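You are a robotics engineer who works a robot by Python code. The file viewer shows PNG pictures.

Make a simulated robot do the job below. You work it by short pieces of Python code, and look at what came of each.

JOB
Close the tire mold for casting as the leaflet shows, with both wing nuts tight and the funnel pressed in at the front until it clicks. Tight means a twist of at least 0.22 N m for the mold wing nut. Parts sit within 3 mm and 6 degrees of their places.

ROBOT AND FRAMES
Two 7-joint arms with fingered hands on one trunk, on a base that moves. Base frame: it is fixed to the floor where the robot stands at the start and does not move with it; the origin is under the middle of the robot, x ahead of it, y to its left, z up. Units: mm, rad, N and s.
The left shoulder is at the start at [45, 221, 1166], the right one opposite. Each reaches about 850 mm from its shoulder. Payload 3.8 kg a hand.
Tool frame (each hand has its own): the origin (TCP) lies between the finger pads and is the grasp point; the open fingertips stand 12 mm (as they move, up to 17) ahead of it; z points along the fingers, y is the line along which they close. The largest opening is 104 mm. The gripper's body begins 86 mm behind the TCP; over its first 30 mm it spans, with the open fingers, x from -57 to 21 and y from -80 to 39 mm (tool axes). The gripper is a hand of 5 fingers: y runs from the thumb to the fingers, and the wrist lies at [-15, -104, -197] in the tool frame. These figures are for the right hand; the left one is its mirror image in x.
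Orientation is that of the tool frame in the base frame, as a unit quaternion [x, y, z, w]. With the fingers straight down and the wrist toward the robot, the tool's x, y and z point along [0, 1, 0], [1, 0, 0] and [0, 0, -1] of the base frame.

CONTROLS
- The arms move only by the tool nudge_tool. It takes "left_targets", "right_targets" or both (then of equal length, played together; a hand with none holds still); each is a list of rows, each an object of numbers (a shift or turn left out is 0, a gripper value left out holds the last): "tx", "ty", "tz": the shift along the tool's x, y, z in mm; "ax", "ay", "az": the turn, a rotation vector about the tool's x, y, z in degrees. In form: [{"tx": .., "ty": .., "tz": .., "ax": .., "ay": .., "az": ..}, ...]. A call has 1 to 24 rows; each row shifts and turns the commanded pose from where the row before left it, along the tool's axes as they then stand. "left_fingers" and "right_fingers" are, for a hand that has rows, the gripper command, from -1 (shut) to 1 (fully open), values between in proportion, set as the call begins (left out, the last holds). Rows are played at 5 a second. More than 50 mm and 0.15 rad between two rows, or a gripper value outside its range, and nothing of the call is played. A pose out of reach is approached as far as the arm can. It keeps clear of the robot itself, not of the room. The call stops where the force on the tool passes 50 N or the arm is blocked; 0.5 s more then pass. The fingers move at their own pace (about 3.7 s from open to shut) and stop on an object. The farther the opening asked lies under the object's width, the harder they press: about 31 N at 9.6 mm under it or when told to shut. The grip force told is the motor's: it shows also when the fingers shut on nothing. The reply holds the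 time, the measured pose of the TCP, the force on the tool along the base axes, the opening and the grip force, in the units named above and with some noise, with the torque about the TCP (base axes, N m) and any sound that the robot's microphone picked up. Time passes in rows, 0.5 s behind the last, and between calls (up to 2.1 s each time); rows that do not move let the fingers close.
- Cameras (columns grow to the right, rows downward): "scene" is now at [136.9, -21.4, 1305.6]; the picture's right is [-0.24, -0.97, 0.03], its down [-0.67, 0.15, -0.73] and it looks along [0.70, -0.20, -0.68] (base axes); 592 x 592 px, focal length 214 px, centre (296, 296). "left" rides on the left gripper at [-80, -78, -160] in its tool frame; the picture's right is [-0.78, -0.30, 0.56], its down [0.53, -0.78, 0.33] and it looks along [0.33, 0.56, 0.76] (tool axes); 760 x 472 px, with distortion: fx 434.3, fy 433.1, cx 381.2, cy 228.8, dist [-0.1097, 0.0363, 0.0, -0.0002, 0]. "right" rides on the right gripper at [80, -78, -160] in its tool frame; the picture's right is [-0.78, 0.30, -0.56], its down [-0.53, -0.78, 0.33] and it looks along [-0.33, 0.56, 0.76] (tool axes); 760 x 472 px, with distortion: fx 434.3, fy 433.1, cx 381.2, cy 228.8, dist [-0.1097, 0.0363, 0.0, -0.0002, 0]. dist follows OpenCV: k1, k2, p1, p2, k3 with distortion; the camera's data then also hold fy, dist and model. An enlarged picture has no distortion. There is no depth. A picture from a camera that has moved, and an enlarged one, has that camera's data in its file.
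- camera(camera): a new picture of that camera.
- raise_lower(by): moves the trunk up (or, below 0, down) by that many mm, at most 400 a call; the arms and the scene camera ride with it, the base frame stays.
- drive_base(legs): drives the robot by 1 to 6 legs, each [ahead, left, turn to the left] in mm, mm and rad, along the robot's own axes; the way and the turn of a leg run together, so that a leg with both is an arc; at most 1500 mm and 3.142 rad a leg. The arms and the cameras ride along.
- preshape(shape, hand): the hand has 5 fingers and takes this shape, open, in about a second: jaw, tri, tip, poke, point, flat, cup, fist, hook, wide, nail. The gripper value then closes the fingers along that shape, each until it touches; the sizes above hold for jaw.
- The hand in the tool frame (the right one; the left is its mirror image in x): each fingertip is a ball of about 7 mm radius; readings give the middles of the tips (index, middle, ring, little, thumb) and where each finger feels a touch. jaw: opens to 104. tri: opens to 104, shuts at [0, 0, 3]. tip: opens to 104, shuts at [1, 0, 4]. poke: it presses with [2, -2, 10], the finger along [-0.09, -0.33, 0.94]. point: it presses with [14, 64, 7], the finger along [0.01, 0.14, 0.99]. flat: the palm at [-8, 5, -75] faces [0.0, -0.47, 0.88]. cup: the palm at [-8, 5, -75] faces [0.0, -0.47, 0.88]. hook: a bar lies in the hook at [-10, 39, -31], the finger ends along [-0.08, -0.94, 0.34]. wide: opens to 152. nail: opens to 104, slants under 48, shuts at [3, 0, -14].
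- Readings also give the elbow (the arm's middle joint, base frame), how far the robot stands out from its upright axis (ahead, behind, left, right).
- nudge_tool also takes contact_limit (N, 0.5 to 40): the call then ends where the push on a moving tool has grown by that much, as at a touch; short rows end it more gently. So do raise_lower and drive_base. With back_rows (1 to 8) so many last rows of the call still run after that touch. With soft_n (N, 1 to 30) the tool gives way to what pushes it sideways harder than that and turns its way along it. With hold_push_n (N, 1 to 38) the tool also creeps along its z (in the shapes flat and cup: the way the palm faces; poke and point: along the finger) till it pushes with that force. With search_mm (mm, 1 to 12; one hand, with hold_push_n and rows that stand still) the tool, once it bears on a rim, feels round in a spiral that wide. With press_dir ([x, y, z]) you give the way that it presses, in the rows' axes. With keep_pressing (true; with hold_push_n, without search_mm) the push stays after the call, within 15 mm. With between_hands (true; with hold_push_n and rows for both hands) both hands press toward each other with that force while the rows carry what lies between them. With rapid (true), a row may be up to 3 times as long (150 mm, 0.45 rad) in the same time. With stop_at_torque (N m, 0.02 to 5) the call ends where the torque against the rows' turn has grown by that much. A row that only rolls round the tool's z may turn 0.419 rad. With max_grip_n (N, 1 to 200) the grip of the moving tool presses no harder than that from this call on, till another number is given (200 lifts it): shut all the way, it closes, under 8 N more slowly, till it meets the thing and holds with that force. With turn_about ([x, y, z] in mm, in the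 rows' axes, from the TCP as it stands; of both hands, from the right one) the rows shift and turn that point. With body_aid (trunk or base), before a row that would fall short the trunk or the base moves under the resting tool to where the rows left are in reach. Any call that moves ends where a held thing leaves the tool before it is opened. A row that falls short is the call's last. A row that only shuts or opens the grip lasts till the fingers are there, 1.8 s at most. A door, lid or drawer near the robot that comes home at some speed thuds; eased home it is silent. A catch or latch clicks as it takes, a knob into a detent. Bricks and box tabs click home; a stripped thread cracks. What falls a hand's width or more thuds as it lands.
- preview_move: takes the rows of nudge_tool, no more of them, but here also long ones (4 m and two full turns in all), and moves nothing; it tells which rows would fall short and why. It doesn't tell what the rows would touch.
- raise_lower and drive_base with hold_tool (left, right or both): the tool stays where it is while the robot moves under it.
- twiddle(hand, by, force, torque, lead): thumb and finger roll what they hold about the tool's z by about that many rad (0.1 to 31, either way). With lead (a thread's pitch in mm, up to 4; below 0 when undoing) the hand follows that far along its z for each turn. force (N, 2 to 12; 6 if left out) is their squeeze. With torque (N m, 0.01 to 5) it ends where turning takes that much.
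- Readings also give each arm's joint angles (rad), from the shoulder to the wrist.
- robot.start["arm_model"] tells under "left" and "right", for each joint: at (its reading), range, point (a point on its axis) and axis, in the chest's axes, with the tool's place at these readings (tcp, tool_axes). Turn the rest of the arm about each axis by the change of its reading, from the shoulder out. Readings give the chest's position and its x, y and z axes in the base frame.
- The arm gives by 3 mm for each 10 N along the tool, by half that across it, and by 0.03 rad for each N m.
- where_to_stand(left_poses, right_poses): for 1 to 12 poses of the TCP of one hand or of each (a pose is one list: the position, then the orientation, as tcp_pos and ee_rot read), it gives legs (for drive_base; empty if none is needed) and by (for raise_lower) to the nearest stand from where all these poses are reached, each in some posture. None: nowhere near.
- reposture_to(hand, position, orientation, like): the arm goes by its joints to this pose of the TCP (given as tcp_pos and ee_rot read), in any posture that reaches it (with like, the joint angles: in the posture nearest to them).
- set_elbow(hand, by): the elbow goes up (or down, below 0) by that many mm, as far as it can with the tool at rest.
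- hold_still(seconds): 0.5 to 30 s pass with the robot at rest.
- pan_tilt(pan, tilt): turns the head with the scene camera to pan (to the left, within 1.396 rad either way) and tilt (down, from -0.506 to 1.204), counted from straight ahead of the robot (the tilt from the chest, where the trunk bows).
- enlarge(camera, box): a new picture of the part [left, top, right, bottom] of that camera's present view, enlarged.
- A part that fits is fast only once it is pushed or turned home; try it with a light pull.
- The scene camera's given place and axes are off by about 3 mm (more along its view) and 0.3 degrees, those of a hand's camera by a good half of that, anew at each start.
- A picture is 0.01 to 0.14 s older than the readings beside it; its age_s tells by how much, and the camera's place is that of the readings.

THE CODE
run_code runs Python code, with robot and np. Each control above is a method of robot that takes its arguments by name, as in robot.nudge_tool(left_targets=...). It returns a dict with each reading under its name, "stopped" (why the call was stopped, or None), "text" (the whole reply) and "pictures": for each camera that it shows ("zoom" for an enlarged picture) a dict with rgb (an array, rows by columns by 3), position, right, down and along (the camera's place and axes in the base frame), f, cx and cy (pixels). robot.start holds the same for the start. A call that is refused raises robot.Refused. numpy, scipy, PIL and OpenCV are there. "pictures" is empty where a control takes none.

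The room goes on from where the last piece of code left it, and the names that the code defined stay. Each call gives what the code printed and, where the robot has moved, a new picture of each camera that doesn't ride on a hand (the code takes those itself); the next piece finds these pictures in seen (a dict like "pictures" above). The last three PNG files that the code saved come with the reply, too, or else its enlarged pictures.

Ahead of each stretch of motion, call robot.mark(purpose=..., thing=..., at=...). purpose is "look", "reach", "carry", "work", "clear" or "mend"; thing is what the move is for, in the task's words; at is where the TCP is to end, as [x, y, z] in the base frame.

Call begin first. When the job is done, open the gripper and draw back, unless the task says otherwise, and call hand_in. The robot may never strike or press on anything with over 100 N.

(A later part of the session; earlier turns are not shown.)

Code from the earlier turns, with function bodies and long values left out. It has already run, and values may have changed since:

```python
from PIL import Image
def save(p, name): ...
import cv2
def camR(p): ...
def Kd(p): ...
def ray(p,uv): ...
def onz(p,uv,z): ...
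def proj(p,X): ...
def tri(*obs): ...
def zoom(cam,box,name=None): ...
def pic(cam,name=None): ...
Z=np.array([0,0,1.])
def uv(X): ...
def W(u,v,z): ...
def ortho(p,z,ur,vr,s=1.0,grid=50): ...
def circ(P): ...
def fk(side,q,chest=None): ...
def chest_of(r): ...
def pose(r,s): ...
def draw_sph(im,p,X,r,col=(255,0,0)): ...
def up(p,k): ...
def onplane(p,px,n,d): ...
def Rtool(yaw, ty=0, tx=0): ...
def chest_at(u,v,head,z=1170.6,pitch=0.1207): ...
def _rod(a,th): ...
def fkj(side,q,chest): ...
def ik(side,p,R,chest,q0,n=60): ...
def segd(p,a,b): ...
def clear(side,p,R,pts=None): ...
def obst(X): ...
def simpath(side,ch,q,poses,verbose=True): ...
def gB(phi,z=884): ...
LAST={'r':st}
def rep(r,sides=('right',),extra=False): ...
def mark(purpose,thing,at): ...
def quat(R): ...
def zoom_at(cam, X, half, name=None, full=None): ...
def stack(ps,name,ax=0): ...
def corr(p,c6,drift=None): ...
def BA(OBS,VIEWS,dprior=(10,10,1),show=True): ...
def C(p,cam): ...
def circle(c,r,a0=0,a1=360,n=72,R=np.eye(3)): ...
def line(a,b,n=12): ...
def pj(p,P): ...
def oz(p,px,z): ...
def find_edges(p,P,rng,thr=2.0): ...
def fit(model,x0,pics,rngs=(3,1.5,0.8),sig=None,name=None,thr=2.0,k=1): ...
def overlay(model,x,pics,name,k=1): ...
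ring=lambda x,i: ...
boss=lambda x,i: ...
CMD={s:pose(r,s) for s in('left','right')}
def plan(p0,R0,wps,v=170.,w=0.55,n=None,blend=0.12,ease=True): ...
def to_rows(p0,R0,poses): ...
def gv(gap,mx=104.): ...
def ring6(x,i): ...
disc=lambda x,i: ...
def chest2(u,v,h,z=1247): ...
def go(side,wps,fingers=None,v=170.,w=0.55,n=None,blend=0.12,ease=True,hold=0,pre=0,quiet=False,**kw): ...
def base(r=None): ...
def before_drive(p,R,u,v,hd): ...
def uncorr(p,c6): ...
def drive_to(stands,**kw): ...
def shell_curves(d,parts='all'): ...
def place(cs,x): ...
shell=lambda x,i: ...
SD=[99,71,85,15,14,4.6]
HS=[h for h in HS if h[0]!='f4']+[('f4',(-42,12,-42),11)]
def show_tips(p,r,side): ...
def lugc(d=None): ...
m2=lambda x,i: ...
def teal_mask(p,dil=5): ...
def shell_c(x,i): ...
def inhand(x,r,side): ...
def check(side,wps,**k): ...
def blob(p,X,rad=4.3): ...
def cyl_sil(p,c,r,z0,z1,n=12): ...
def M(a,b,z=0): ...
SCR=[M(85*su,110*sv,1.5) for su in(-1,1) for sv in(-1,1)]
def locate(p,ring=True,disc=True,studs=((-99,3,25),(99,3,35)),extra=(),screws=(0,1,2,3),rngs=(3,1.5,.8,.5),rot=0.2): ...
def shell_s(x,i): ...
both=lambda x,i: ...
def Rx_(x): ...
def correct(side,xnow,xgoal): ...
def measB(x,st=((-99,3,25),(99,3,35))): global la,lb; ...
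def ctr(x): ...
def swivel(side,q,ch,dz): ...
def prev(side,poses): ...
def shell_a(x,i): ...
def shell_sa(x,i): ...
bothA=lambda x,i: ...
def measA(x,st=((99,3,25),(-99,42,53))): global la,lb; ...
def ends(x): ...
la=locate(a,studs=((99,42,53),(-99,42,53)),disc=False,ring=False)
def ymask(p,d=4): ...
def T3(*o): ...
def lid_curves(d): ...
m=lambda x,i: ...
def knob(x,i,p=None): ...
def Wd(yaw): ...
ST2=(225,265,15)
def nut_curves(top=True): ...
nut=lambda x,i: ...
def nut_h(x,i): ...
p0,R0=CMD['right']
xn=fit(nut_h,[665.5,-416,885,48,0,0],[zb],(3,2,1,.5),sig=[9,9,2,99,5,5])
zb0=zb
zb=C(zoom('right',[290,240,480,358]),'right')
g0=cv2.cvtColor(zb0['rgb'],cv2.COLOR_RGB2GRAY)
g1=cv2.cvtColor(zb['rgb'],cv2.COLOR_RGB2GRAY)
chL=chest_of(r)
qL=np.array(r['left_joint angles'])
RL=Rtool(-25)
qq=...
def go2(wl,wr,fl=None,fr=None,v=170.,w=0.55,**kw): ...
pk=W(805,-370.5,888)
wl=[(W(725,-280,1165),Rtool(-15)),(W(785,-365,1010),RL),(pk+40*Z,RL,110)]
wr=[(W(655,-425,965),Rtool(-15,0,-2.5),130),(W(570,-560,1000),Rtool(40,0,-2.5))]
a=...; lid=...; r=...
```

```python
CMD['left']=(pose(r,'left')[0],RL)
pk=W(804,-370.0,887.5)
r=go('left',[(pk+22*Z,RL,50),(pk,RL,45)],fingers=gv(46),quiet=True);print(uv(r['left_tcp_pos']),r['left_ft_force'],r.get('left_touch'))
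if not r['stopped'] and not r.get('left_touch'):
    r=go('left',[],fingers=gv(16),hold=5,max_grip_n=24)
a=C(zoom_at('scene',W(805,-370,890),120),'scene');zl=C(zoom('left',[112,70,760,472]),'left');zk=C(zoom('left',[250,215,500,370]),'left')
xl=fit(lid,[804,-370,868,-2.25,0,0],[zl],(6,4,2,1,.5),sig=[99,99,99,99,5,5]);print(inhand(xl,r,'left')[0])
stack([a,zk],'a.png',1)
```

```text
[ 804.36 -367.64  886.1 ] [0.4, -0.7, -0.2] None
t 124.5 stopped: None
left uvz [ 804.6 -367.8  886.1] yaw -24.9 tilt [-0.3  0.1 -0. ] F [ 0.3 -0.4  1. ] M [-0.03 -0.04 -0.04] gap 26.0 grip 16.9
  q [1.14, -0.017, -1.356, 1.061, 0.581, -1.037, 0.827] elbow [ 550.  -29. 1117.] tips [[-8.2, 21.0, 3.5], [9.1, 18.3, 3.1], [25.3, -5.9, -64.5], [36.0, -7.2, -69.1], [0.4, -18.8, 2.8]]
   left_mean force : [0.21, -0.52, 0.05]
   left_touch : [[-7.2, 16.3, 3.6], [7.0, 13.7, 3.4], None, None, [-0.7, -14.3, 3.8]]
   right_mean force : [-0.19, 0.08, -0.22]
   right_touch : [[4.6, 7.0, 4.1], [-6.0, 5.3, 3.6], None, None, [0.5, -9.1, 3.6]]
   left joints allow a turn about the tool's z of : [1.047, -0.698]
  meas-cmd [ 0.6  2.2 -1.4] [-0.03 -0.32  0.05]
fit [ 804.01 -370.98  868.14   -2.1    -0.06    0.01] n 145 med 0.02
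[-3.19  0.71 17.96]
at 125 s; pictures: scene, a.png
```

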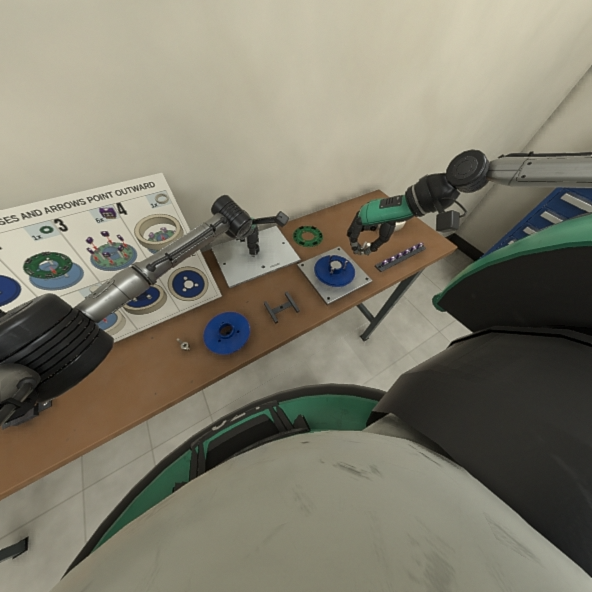

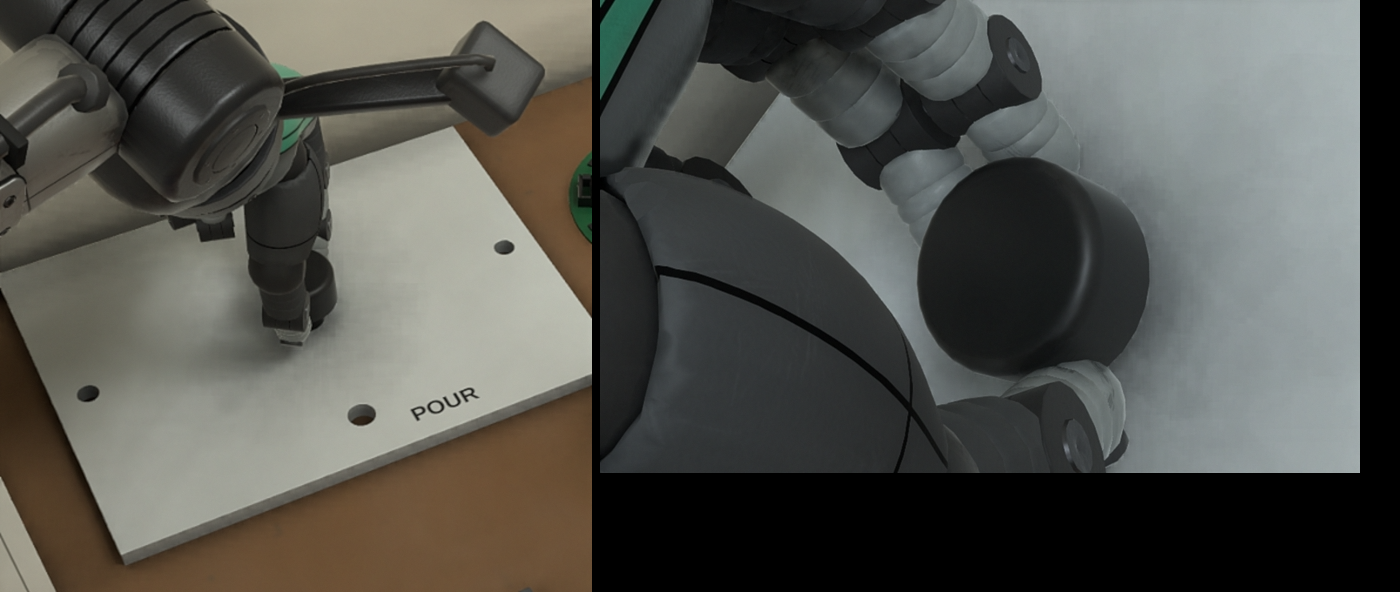

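```python
mark('carry','lid',W(646,405,930))
r=go('left',[(pk+W(-3,0,14),RL,18)],hold=2)
zl=C(zoom('left',[112,70,760,472]),'left');zk=C(zoom('left',[250,215,500,370]),'left')
xl=fit(lid,[801,-371,881,-2.1,0,0],[zl],(6,4,2,1,.5),sig=[99,99,99,99,9,9]);print(inhand(xl,r,'left')[0])
overlay(lid,xl,[zl,zk],'a.png')
```

```text
t 126.7 stopped: None
left uvz [ 800.  -369.1  900.5] yaw -24.9 tilt [-0.2  0.2 -0. ] F [-0.6  0.7 -2.5] M [-0.01  0.02 -0.01] gap 23.0 grip 21.6
  q [1.152, 0.0, -1.344, 1.115, 0.586, -1.082, 0.834] elbow [ 555.  -22. 1120.] tips [[-8.3, 19.5, 3.9], [9.4, 18.2, 3.1], [25.4, -5.2, -66.3], [36.9, -6.2, -70.9], [0.1, -19.2, 2.5]]
   left_mean force : [-0.24, -0.21, -2.96]
   left_touch : [[-7.4, 16.5, 3.5], [6.7, 13.7, 3.2], None, None, [-0.3, -13.6, 3.0]]
   right_mean force : [0.16, 0.01, 0.0]
   right_touch : [[5.0, 5.9, 4.1], [-5.9, 4.2, 2.8], None, None, [1.2, -7.4, 2.6]]
   left joints allow a turn about the tool's z of : [1.047, -0.873]
  meas-cmd [-1.   0.9 -1. ] [ 0.06 -0.25  0.05]
fit [ 798.92 -369.76  881.96   -2.97    0.36    0.91] n 145 med 0.05
[-1.08 -0.77 18.53]
at 127 s; pictures: scene, a.png
```

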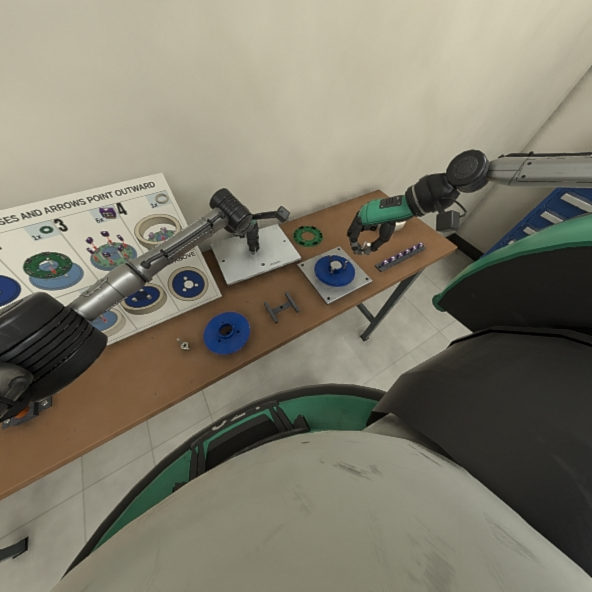

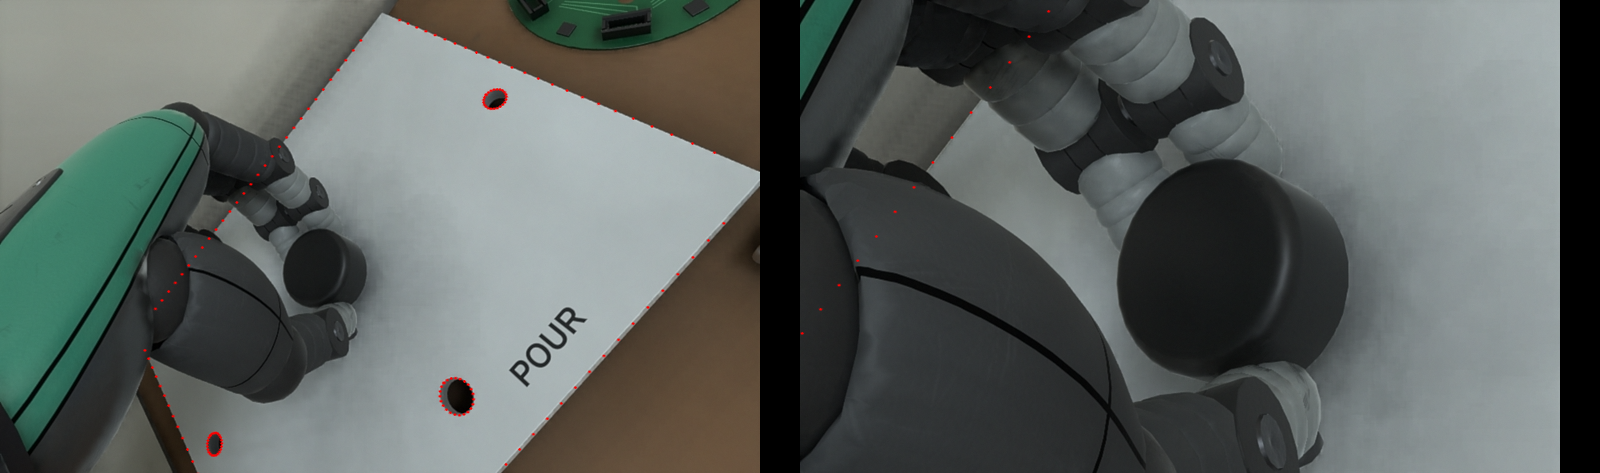

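```python
wl=[(W(785,-372,945),RL,90),(W(645,-368,990),Rtool(-27)),(W(590,-250,995),Rtool(-42))]
if check('left',wl,v=140):
    r=go('left',wl,v=140)
    zl=C(zoom('left',[112,70,760,472]),'left')
    xl=fit(lid,[589,-251,976.5,-20,0,0],[zl],(8,6,4,2,1,.5),sig=[99,99,99,99,9,9]);print(inhand(xl,r,'left')[0])
    if not r['stopped'] and abs(xl[2]-976.5)<5 and np.abs(xl[4:]).max()<4:
        r=drive_to([ST2])
        for s in CMD:CMD[s]=pose(r,s)
zl=C(zoom('left',[112,70,760,472]),'left');zb=C(zoom('right',[290,240,480,358]),'right');stack([zl,zb],'a.png',1)
```

```text
rows 14 max step 27.1 mm 0.054 rad ik 0.000 [ 1.09  0.61 -1.3   2.31  0.69 -1.42  0.92] [(('k4', 'wall'), 52), (('f1', 'wall'), 61), (('f4', 'wall'), 65), (('palm', 'wall'), 71)]
every row is in reach
t 130.1 stopped: None
left uvz [ 589.2 -246.   995.4] yaw -42.2 tilt [0.3 0.1 0. ] F [-0.4  0.6 -3.1] M [0.04 0.01 0.  ] gap 23.0 grip 21.9
  q [1.1, 0.62, -1.306, 2.316, 0.705, -1.421, 0.922] elbow [ 531.  154. 1126.] tips [[-8.3, 19.5, 3.9], [9.5, 18.3, 2.6], [25.4, -5.2, -66.3], [36.9, -6.2, -70.9], [0.1, -19.2, 2.5]]
   left_touch : [[-7.2, 15.7, 3.7], [6.4, 13.8, 3.3], None, None, [-0.3, -14.5, 3.4]]
   right_touch : [[5.0, 6.5, 4.1], [-5.3, 4.6, 3.5], None, None, [1.5, -7.9, 3.0]]
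   left joints allow a turn about the tool's z of : [3.84, -1.92]
  meas-cmd [-0.8  4.   0.4] [ 0.29  0.18 -0.23]
fit [ 586.93 -248.69  975.6   -20.25    0.95    0.92] n 146 med 0.08
[-3.6   0.22 19.79]
legs [[ 15.97 455.34   0.35]]
t 133.6 stopped: None
left uvz [561.2 335.2 995.5] yaw -21.8 tilt [0.2 0.1 0. ] F [ 0.8 -0.5 -4.3] M [-0.05  0.02 -0.01] gap 23.1 grip 22.1
  q [1.1, 0.62, -1.306, 2.314, 0.705, -1.422, 0.922] elbow [ 368.  691. 1127.] tips [[-7.9, 20.2, 3.9], [8.7, 17.2, 2.9], [25.4, -5.2, -66.3], [36.9, -6.2, -70.9], [0.1, -19.2, 2.5]]
right uvz [651.4  35.  998.6] yaw 60.2 tilt [-2.6 -0.3  0. ] F [-0.3  0.4  0.1] M [-0.   -0.02 -0.01] gap 9.3 grip 8.5
  q [0.815, 1.927, -1.084, 2.201, 2.117, -0.611, -0.78] elbow [ 340. -220. 1311.] tips [[9.4, 8.9, 4.3], [-8.3, 9.5, 3.3], [-25.2, -4.1, -66.4], [-37.1, -5.0, -70.4], [-0.1, -13.5, 2.8]]
   left_touch : [[-7.3, 15.6, 4.5], [5.3, 14.4, 3.0], None, None, [-0.3, -13.6, 2.8]]
   right_touch : [[5.8, 6.2, 2.7], [-6.7, 5.0, 3.0], None, None, [0.6, -9.0, 2.9]]
base [287.0, 200.7, 0.005] chest [ 208.6   268.54 1247.2 ] [[0.9986, 0.0072, -0.0518], [-0.0072, 1.0, -0.0007], [0.0518, 0.0011, 0.9987]] [-319.0, 138.0]
base uv [225.28 268.14   0.  ] 15.286478897565411
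at 134 s; pictures: scene, a.png
```

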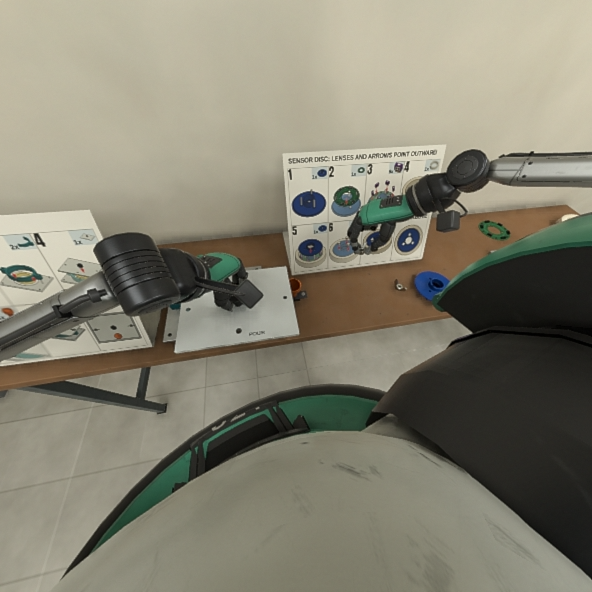

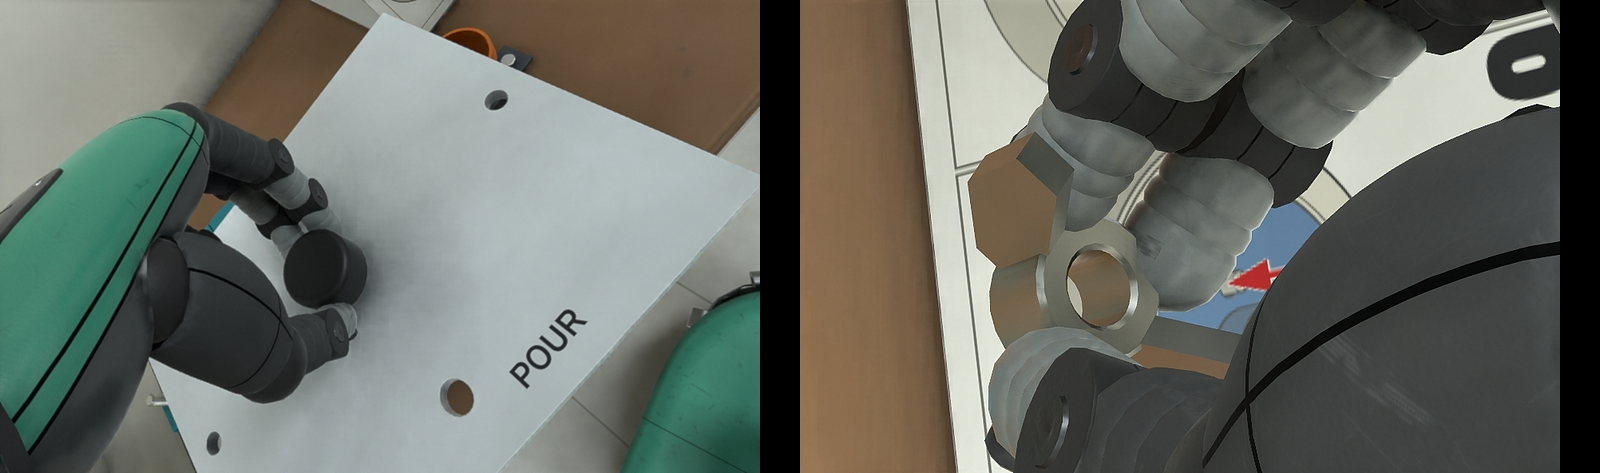

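```python
Rb0=pic('right');t,R=pose(LAST['r'],'right');RcR=R.T@camR(Rb0)
def vcam(p,R):
    q=dict(Rb0);q['position']=p+R@np.array([80,-78,-160.]);q['right'],q['down'],q['along']=(R@RcR).T;return q
P=np.array([M(0,-99,56),M(0,99,56),SCR[0],SCR[2],SCR[1],M(-87,-114,66),M(87,-114,66),M(-87,114,66)])
ims=[]
for c in [((640,180,1000),85),((670,190,990),95),((660,200,980),80),((620,170,1000),70)]:
    q=vcam(W(*c[0]),Rtool(c[1],0,-2.5));im=Rb0['rgb'].copy()//2+60
    for k,px in enumerate(pj(q,P)):cv2.circle(im,tuple(int(v) for v in px),5,(255,0,0),-1);cv2.putText(im,str(k),tuple(int(v)+6 for v in px),0,.6,(255,255,0),2)
    ims.append(im);print(c,uv(q['position']))
Image.fromarray(np.vstack([np.hstack(ims[:2]),np.hstack(ims[2:])])).save('a.png')
xl=fit(lid,[559,333,976,0,1,1],[zl],(6,4,2,1,.5),sig=[99,99,99,99,9,9]);offL,RLo=inhand(xl,LAST['r'],'left');print(offL)
```

```text
((640, 180, 1000), 85) [ 552.9   102.39 1156.45]
((670, 190, 990), 95) [ 597.7    98.45 1146.45]
((660, 200, 980), 80) [ 566.47  130.28 1136.45]
((620, 170, 1000), 70) [ 515.79  117.58 1156.45]
fit [560.24 335.   976.53  -0.12   0.57   1.17] n 147 med 0.04
[-0.53 -0.74 18.97]
at 134 s; pictures: a.png
```

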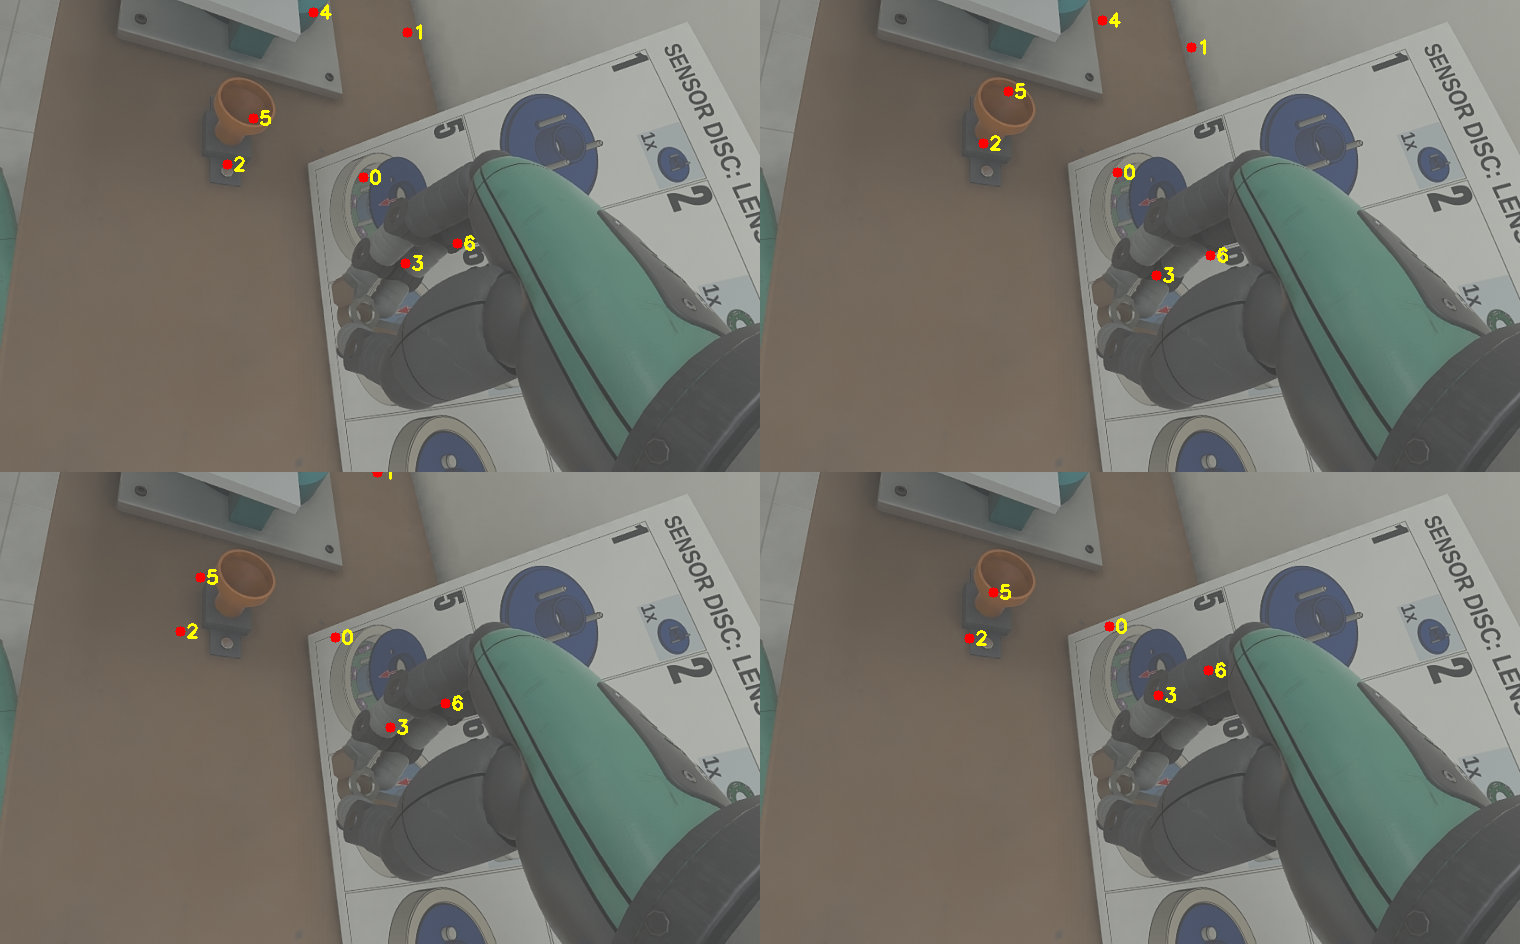

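```python
zr=C(zoom('right',[100,0,380,174]),'right')
dr=np.mean([oz(zr,blob(zr,SCR[i]),875)-SCR[i] for i in(0,2) if blob(zr,SCR[i]) is not None],0);print('drift',dr)
if not np.all(np.isfinite(dr)):dr=np.zeros(3)
xg=[*(M(0,0,56+6.5+8)+dr*0.7),0.2,0,0]
pl,Rl=correct('left',xl,xg)
wl=[(pl+W(-12,-10,12),Rl),(pl,Rl,40)];wr=[(W(670,135,985),Rtool(90,0,-2.5))]
if check('left',wl,v=110) and check('right',wr):
    r=go2(wl,wr,v=110)
a=C(zoom_at('scene',W(645,405,915),150),'scene');zr=C(zoom('right',[130,0,530,248]),'right');zl=C(zoom('left',[112,70,760,472]),'left')
overlay(lid,xg,[a,zr],'a.png',1.3);overlay(lid,xg,[zl],'b.png')
```

```text
drift [-1.21 -1.77  0.  ]
rows 8 max step 21.7 mm 0.005 rad ik 0.001 [ 1.09  0.72 -1.27  2.05  0.79 -1.14  0.66] [(('palm', 'leaf1'), 80), (('fl2', 'leaf1'), 82), (('fl', 'leaf1'), 96), (('k4', 'leaf1'), 102)]
every row is in reach
rows 6 max step 20.9 mm 0.106 rad ik 0.001 [ 0.84  1.43 -0.94  1.99  1.96 -1.01 -0.94] [(('f4', 'leaf2'), 58), (('k4', 'leaf2'), 69), (('palm', 'leaf2'), 73)]
every row is in reach
hands apart 189
t 135.6 stopped: None
left uvz [646.6 403.9 961.8] yaw -21.6 tilt [-0.8  0.1 -0. ] F [-0.1 -0.7 -3.1] M [-0.02  0.01  0.03] gap 23.1 grip 22.9
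  q [1.07, 0.721, -1.255, 2.047, 0.794, -1.15, 0.648] elbow [ 343.  711. 1129.] tips [[-7.9, 20.2, 3.9], [8.7, 17.2, 2.9], [25.4, -5.2, -66.3], [36.9, -6.2, -70.9], [0.1, -19.2, 2.5]]
right uvz [671.  135.1 985.6] yaw 90.2 tilt [-2.4  0.2 -0. ] F [ 0.7 -1.1 -0.2] M [-0.01 -0.03  0.02] gap 9.2 grip 8.5
  q [0.845, 1.417, -0.937, 1.986, 1.96, -1.026, -0.941] elbow [ 442. -195. 1208.] tips [[9.4, 8.9, 4.3], [-8.3, 9.5, 3.3], [-25.2, -4.1, -66.4], [-37.1, -5.0, -70.4], [-0.1, -13.5, 2.8]]
   left_touch : [[-7.3, 16.4, 3.2], [6.5, 14.2, 3.4], None, None, [0.0, -13.9, 3.1]]
   right_touch : [[6.1, 5.9, 2.9], [-5.8, 5.1, 3.4], None, None, [1.0, -9.2, 3.5]]
   left joints allow a turn about the tool's z of : [3.491, -2.269]
   right joints allow a turn about the tool's z of : [3.142, -2.618]
at 136 s; pictures: scene, a.png, b.png
```

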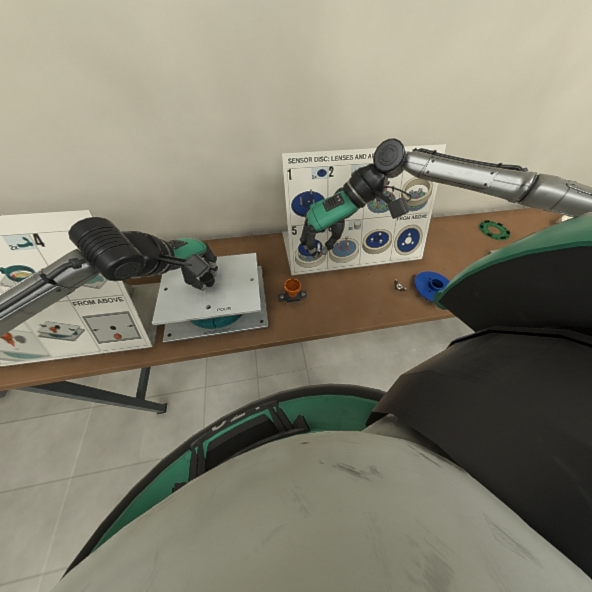

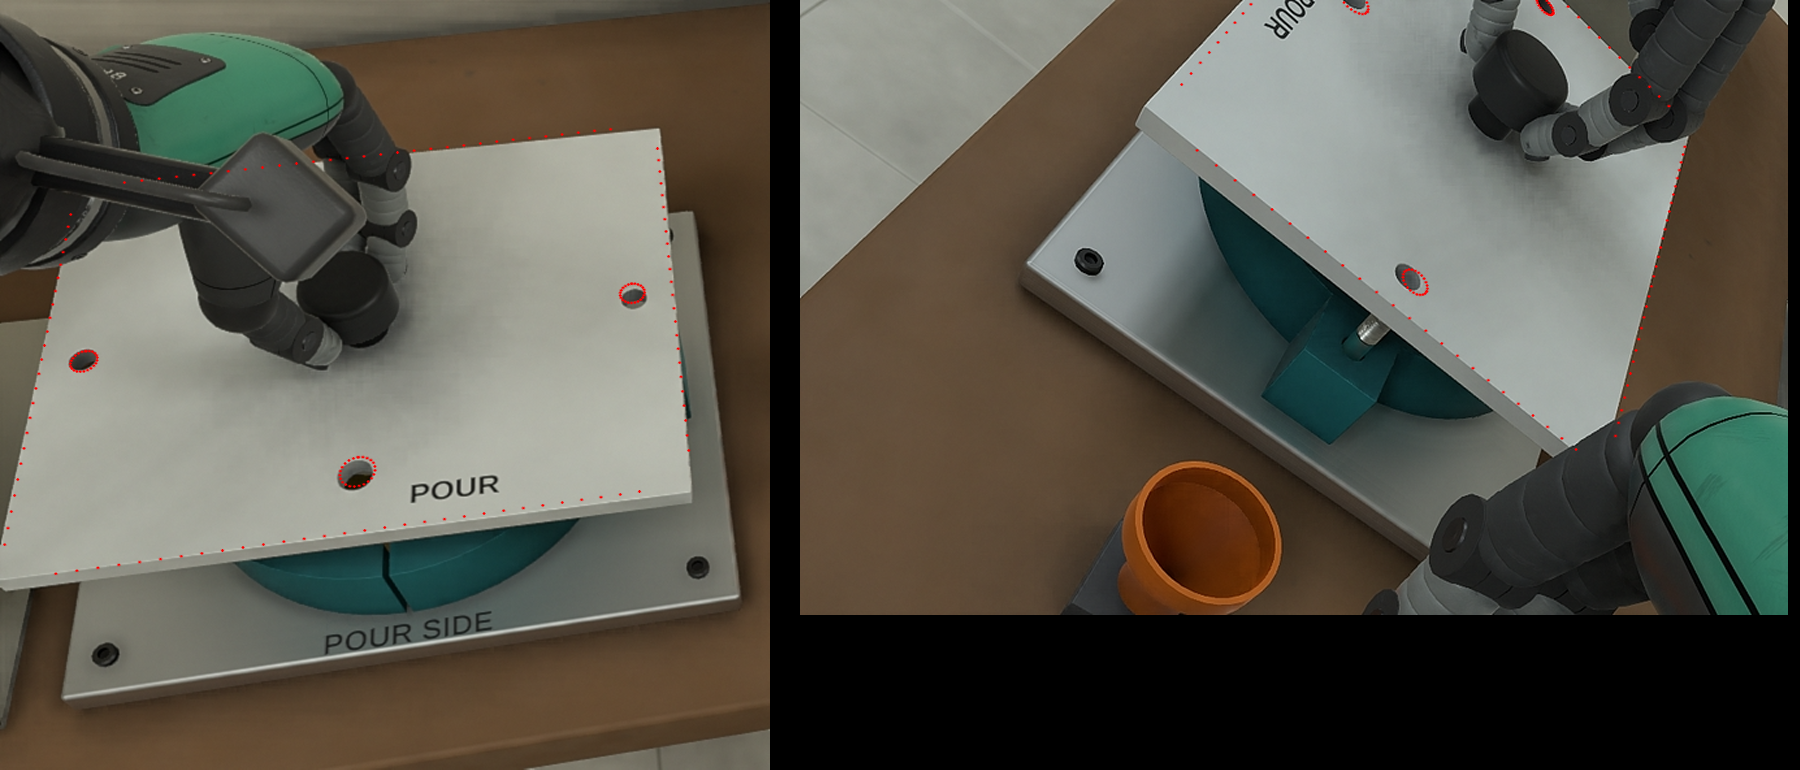

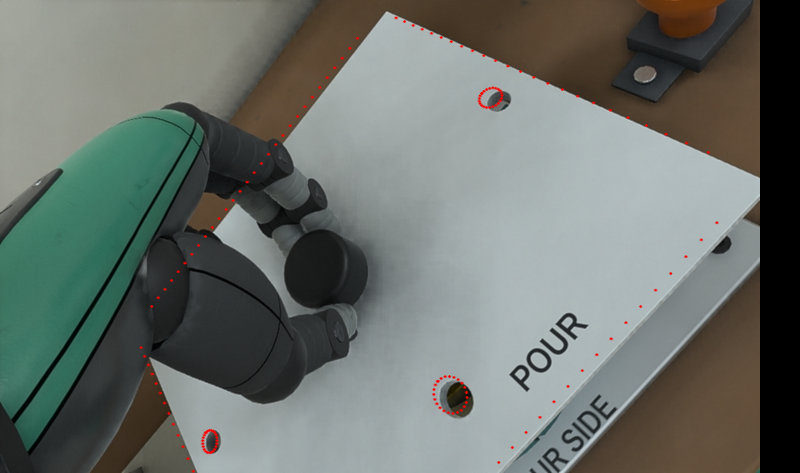

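```python
XB=[646.41,305.42,905.2,90.64,0,0];XA=[645.9,504.82,905.1,270.04,0,0]
def exB_right():
    D,Ri,Ro,w,e,rh=SD;xj=D-np.sqrt(Ro**2-w**2)
    return place([line([-e,w,0],[xj-3,w,0],8),line([-e,-w,0],[xj-5,-w,0],8),line([-e,-w,-32],[-e,w,-32],8),line([-e,w,-32],[xj-3,w,-32],8),circle([D,0,-32],Ro,125,165,12),circle([D,0,-32],Ro,197,220,8)],XB)
def ex_front():
    return place([circle([99,0,-32],85,92,125,12)],XB)+place([circle([99,0,-32],85,235,268,12)],XA)
def measL(x,name='a.png'):
    global la,lr,zl
    a=C(zoom_at('scene',W(645,405,915),150),'scene');zr=C(zoom('right',[130,0,530,248]),'right');zl=C(zoom('left',[112,70,760,472]),'left')
    la=locate(a,ring=False,disc=False,studs=(),screws=(0,1),extra=ex_front(),rngs=(1.5,.8),rot=.15)
    lr=locate(zr,ring=False,disc=False,studs=((-99,39.5,45),) if x[2]>936 else (),screws=(0,),extra=exB_right(),rngs=(1.5,.8,.5),rot=.15)
    x3=fit(lid,x,[zl],(5,3,2,1,.5),sig=[99,99,99,99,9,9])
    x1=fit(lid,x,[la],(5,3,2,1,.5),sig=[99,99,99,99,9,9])
    m=lambda x,i:[c for k,c in enumerate(lid(x,i)) if not(i==1 and k in(1,))]
    xj=fit(m,x1,[la,lr],(3,2,1,.5),sig=[99,99,99,99,9,9])
    overlay(lambda x,i:m(x,i)+[la,lr][i]['_cs'],xj,[la,lr],name,1.3)
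    h=place([np.array([[0,-99,-6.],[0,99,-6.]])],xj)[0];print('R hole',h[0]-M(0,-99,56),'L hole',h[1]-M(0,99,56));return xj
xj=measL([645,404,943,0,0,0])
```

```text
locate [ 0.11 -0.27  0.07 -0.01 -0.01  0.  ] screws [-0.03 -0.07 -0.02 -0.04]
locate [ 0.33 -1.49  0.96 -0.07 -0.02  0.07] screws [ 0.06 -0.06]
fit [643.01 403.12 942.62  -0.45   0.22  -0.05] n 144 med 0.02
fit [642.86 403.09 945.68  -0.6    0.24  -0.03] n 169 med 0.09
fit [643.27 403.41 945.26  -0.65   0.06  -0.13] n 275 med 0.11
R hole [-4.08 -1.78  9.65] L hole [-1.15 -1.79  9.86]
at 136 s; pictures: a.png
```

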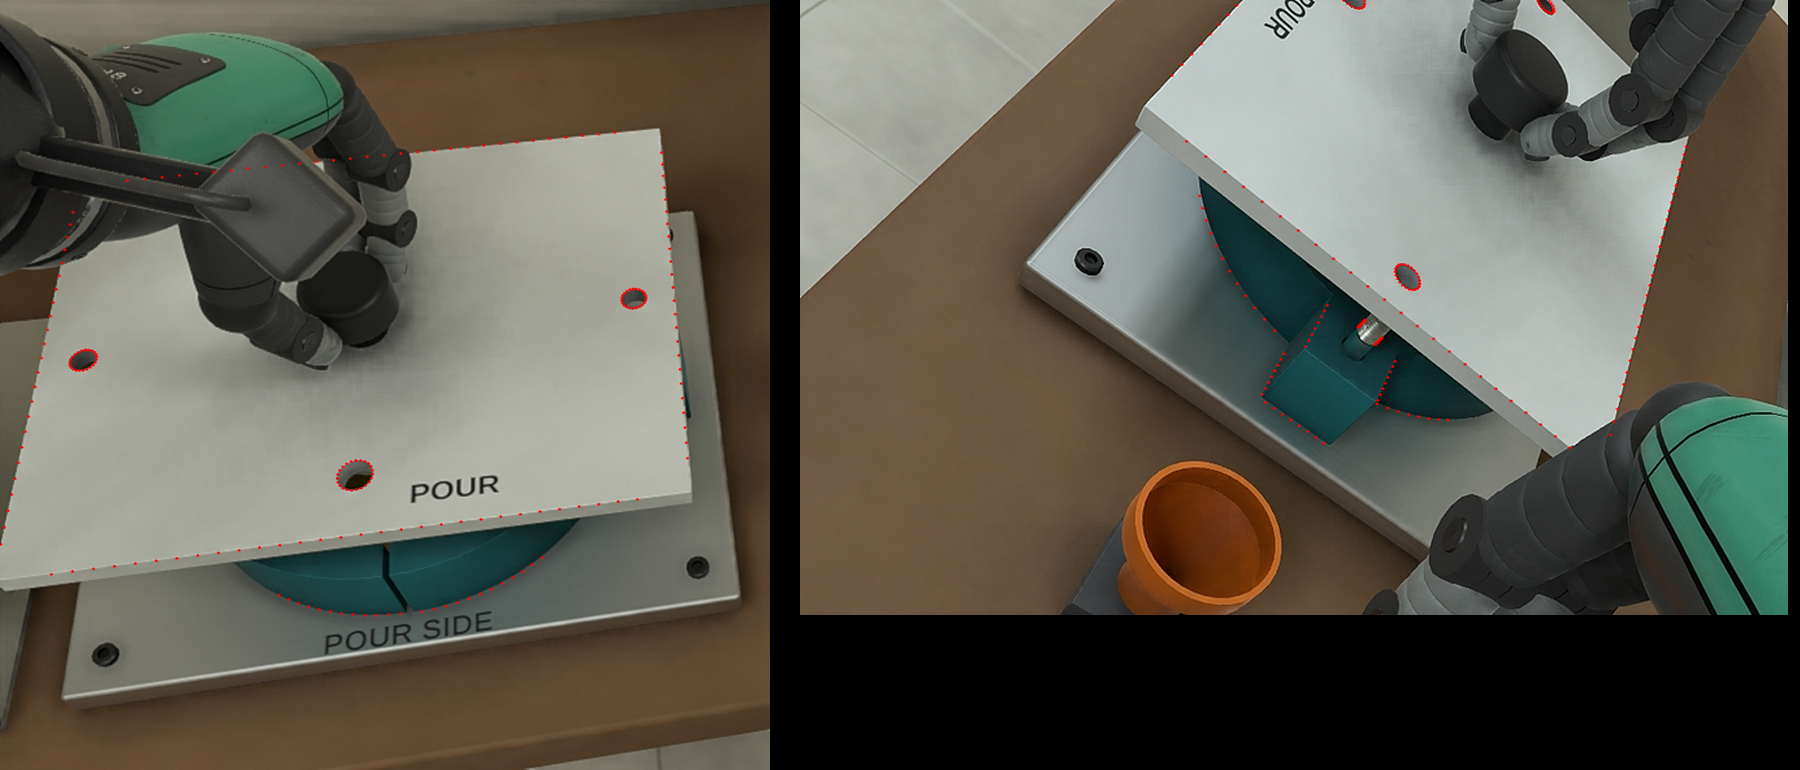

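```python
fit(lambda x,i:place([line([-87,-114,-x[0]],[87,-114,-x[0]],24)],xj),[6],[lr],(2,1,.5))
xg=[*M(0,0,64.3),0.2,0,0]
pl,Rl=correct('left',xj,xg)
r=go('left',[(pl,Rl,12)])
xj=measL(xg)
```

```text
fit [7.44] n 24 med 0.05
t 137.0 stopped: None
left uvz [648.  406.5 954.8] yaw -20.7 tilt [-0.8 -0.   0. ] F [-0.3  1.  -2.3] M [-0.01 -0.    0.03] gap 23.1 grip 23.7
  q [1.059, 0.714, -1.258, 2.032, 0.773, -1.145, 0.661] elbow [ 338.  710. 1126.] tips [[-7.9, 20.2, 3.9], [7.6, 16.9, 3.4], [25.4, -5.2, -66.3], [36.9, -6.2, -70.9], [-0.1, -19.2, 1.8]]
   left_touch : [[-6.1, 16.3, 3.9], [6.5, 13.6, 2.2], None, None, [0.0, -13.5, 3.1]]
   right_touch : [[6.3, 6.3, 2.9], [-5.6, 4.6, 3.5], None, None, [1.6, -9.1, 3.0]]
   left joints allow a turn about the tool's z of : [3.491, -2.269]
  meas-cmd [-0.3  0.3 -0.7] [ 0.16  0.18 -0.14]
locate [ 0.12 -0.29  0.04 -0.01 -0.01  0.02] screws [-0.03 -0.07 -0.02 -0.05]
locate [ 1.56 -1.91  0.79 -0.07 -0.01  0.1 ] screws [ 0.06 -0.07]
fit [647.07 404.   936.26   2.21   0.34  -0.41] n 145 med 0.03
fit [646.07 404.58 938.67   2.15   0.51  -0.44] n 172 med 0.02
fit [646.37 404.79 938.31   2.11   0.38  -0.48] n 299 med 0.09
R hole [ 3.82 -0.3   2.19] L hole [-2.78 -0.44  3.44]
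at 137 s; pictures: scene, a.png
```

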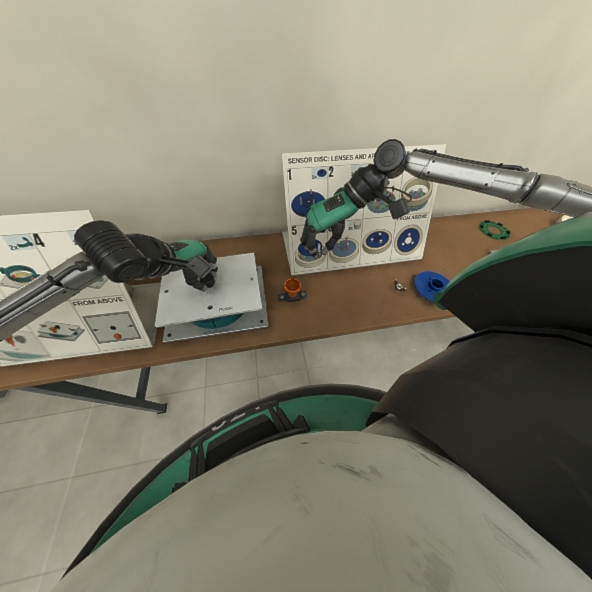

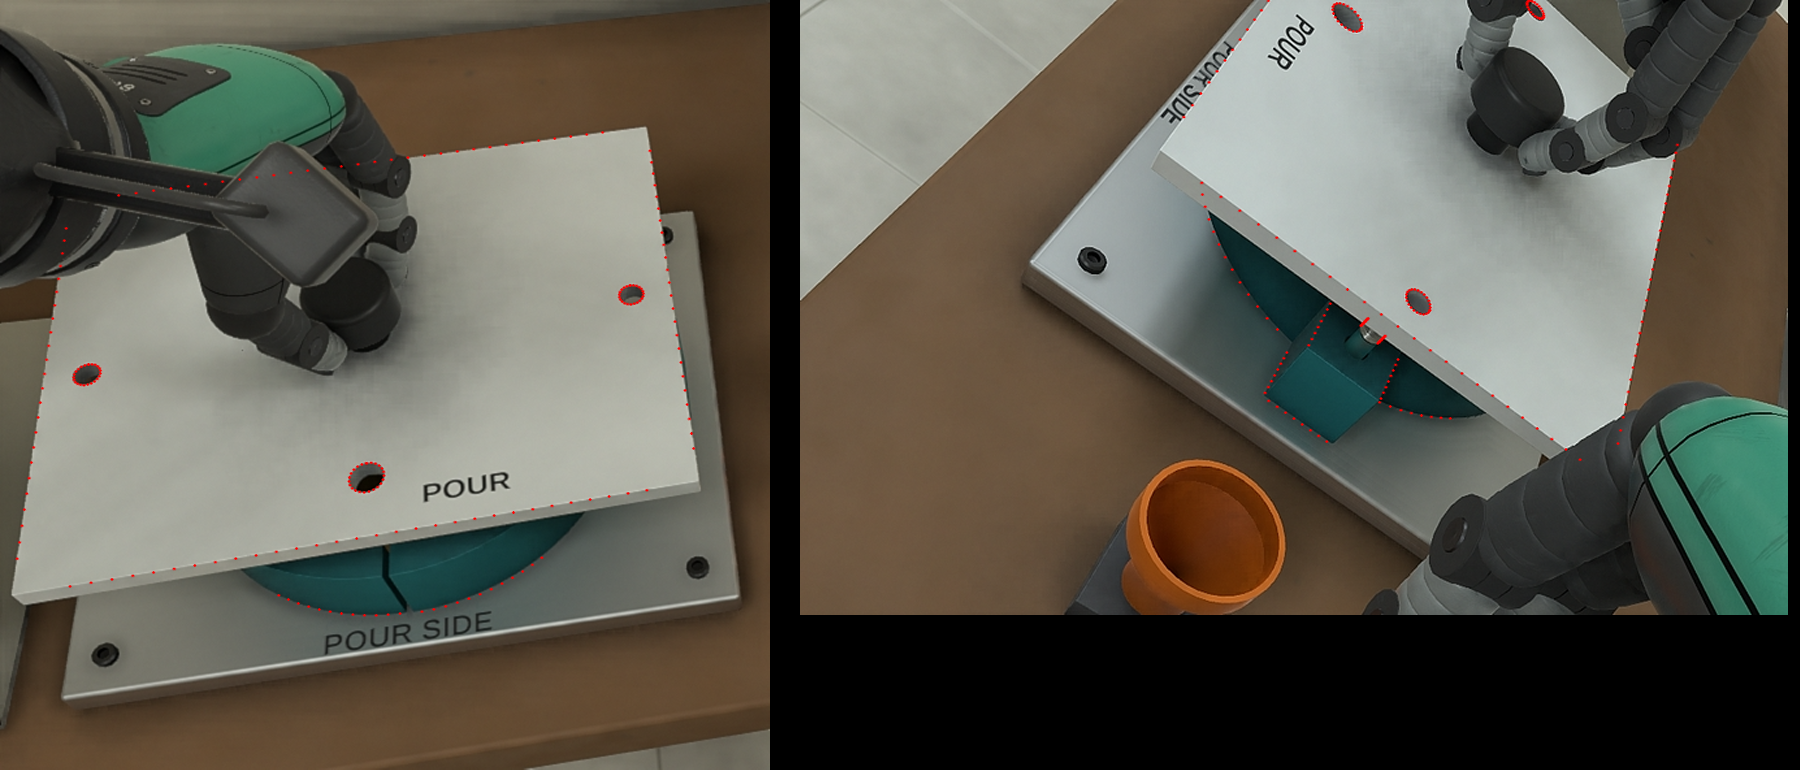

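```python
for k in range(2):
    r=robot.hold_still(seconds=0.5);LAST['r']=r
    zl=C(zoom('left',[112,70,760,472]),'left');x3=fit(lid,[647,404,936.3,2.2,0.3,-.4],[zl],(5,3,2,1,.5),sig=[99,99,99,99,9,9]);print(r['time_s'],r['left_gripper_force'],uv(r['left_mean force']))
```

```text
fit [647.06 404.07 936.28   2.25   0.33  -0.4 ] n 144 med 0.02
137.5 23.5 [-0.04 -0.11 -2.89]
fit [647.08 404.09 936.29   2.24   0.35  -0.42] n 144 med 0.02
138.0 23.2 [-0.25  0.12 -2.98]
at 138 s; pictures: scene, 362_zoom.png, 364_zoom.png
```

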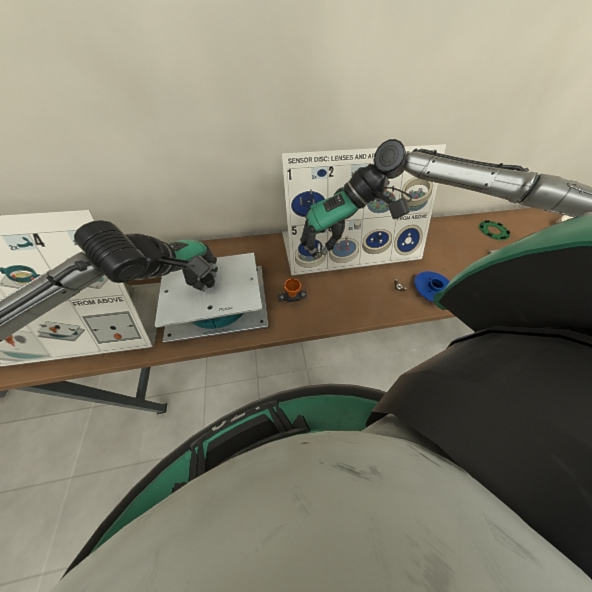

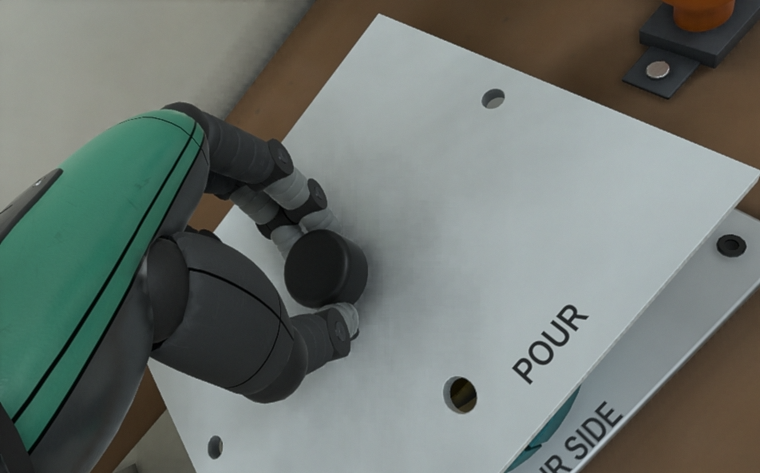

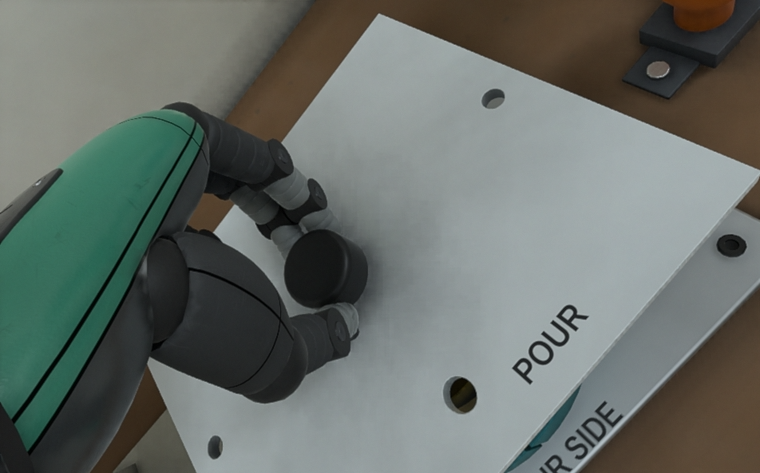

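```python
xg=[*M(0,0,64.8),0.2,0.1,-0.1]
pl,Rl=correct('left',xj,xg)
r=go('left',[(pl,Rl)],n=2)
def measL(x,name='a.png'):
    global la,lr,zl
    a=C(zoom_at('scene',W(645,405,915),150),'scene');zr=C(zoom('right',[130,0,530,248]),'right');zl=C(zoom('left',[112,70,760,472]),'left')
    la=locate(a,ring=False,disc=False,studs=(),screws=(0,1),extra=ex_front(),rngs=(1.5,.8),rot=.15)
    lr=locate(zr,ring=False,disc=False,studs=(),screws=(0,),extra=exB_right(),rngs=(1.5,.8,.5),rot=.15)
    x3=fit(lid,x,[zl],(5,3,2,1,.5),sig=[99,99,99,99,9,9])
    x1=fit(lid,x,[la],(5,3,2,1,.5),sig=[99,99,99,99,9,9])
    m=lambda x,i:[c for k,c in enumerate(lid(x,i)) if not(i==1 and k in(1,))]
    xj=fit(m,x1,[la,lr],(3,2,1,.5),sig=[99,99,99,99,9,9])
    stack([la,lr],name,1)
    h=place([np.array([[0,-99,-7.8],[0,99,-7.8]])],xj)[0];print('R hole',h[0]-M(0,-99,56),'L hole',h[1]-M(0,99,56));return xj
xj=measL(xg)
```

```text
t 138.9 stopped: None
left uvz [648.1 405.2 955.3] yaw -22.5 tilt [-0.7 -0.1  0. ] F [-0.7  0.1 -2.7] M [ 0.01 -0.01  0.02] gap 23.1 grip 22.9
  q [1.082, 0.726, -1.278, 2.028, 0.808, -1.115, 0.632] elbow [ 343.  716. 1132.] tips [[-7.9, 20.2, 3.9], [7.6, 16.9, 3.4], [25.4, -5.2, -66.3], [36.9, -6.2, -70.9], [-0.1, -19.2, 1.8]]
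   left_touch : [[-6.2, 15.8, 3.8], [6.1, 14.8, 3.2], None, None, [-0.1, -13.9, 2.6]]
   right_touch : [[5.7, 5.4, 3.6], [-4.9, 4.4, 3.0], None, None, [1.1, -8.2, 2.5]]
   left joints allow a turn about the tool's z of : [3.316, -2.443]
  meas-cmd [ 0.1 -1.3 -0.2] [ 0.36 -0.14 -0.03]
locate [ 0.05 -0.25  0.14 -0.01 -0.01  0.  ] screws [-0.04 -0.07 -0.02 -0.04]
locate [ 1.71 -1.48  0.45 -0.04 -0.05  0.13] screws [ 0.09 -0.09]
fit [646.25 405.7  934.7    0.48   0.28  -0.3 ] n 145 med 0.02
fit [645.63 404.9  937.77   0.4    0.47  -0.36] n 174 med 0.08
fit [646.15 405.21 937.25   0.32   0.31  -0.5 ] n 307 med 0.10
R hole [ 0.52  0.06 -0.58] L hole [0.11 0.05 0.47]
at 139 s; pictures: scene, a.png
```

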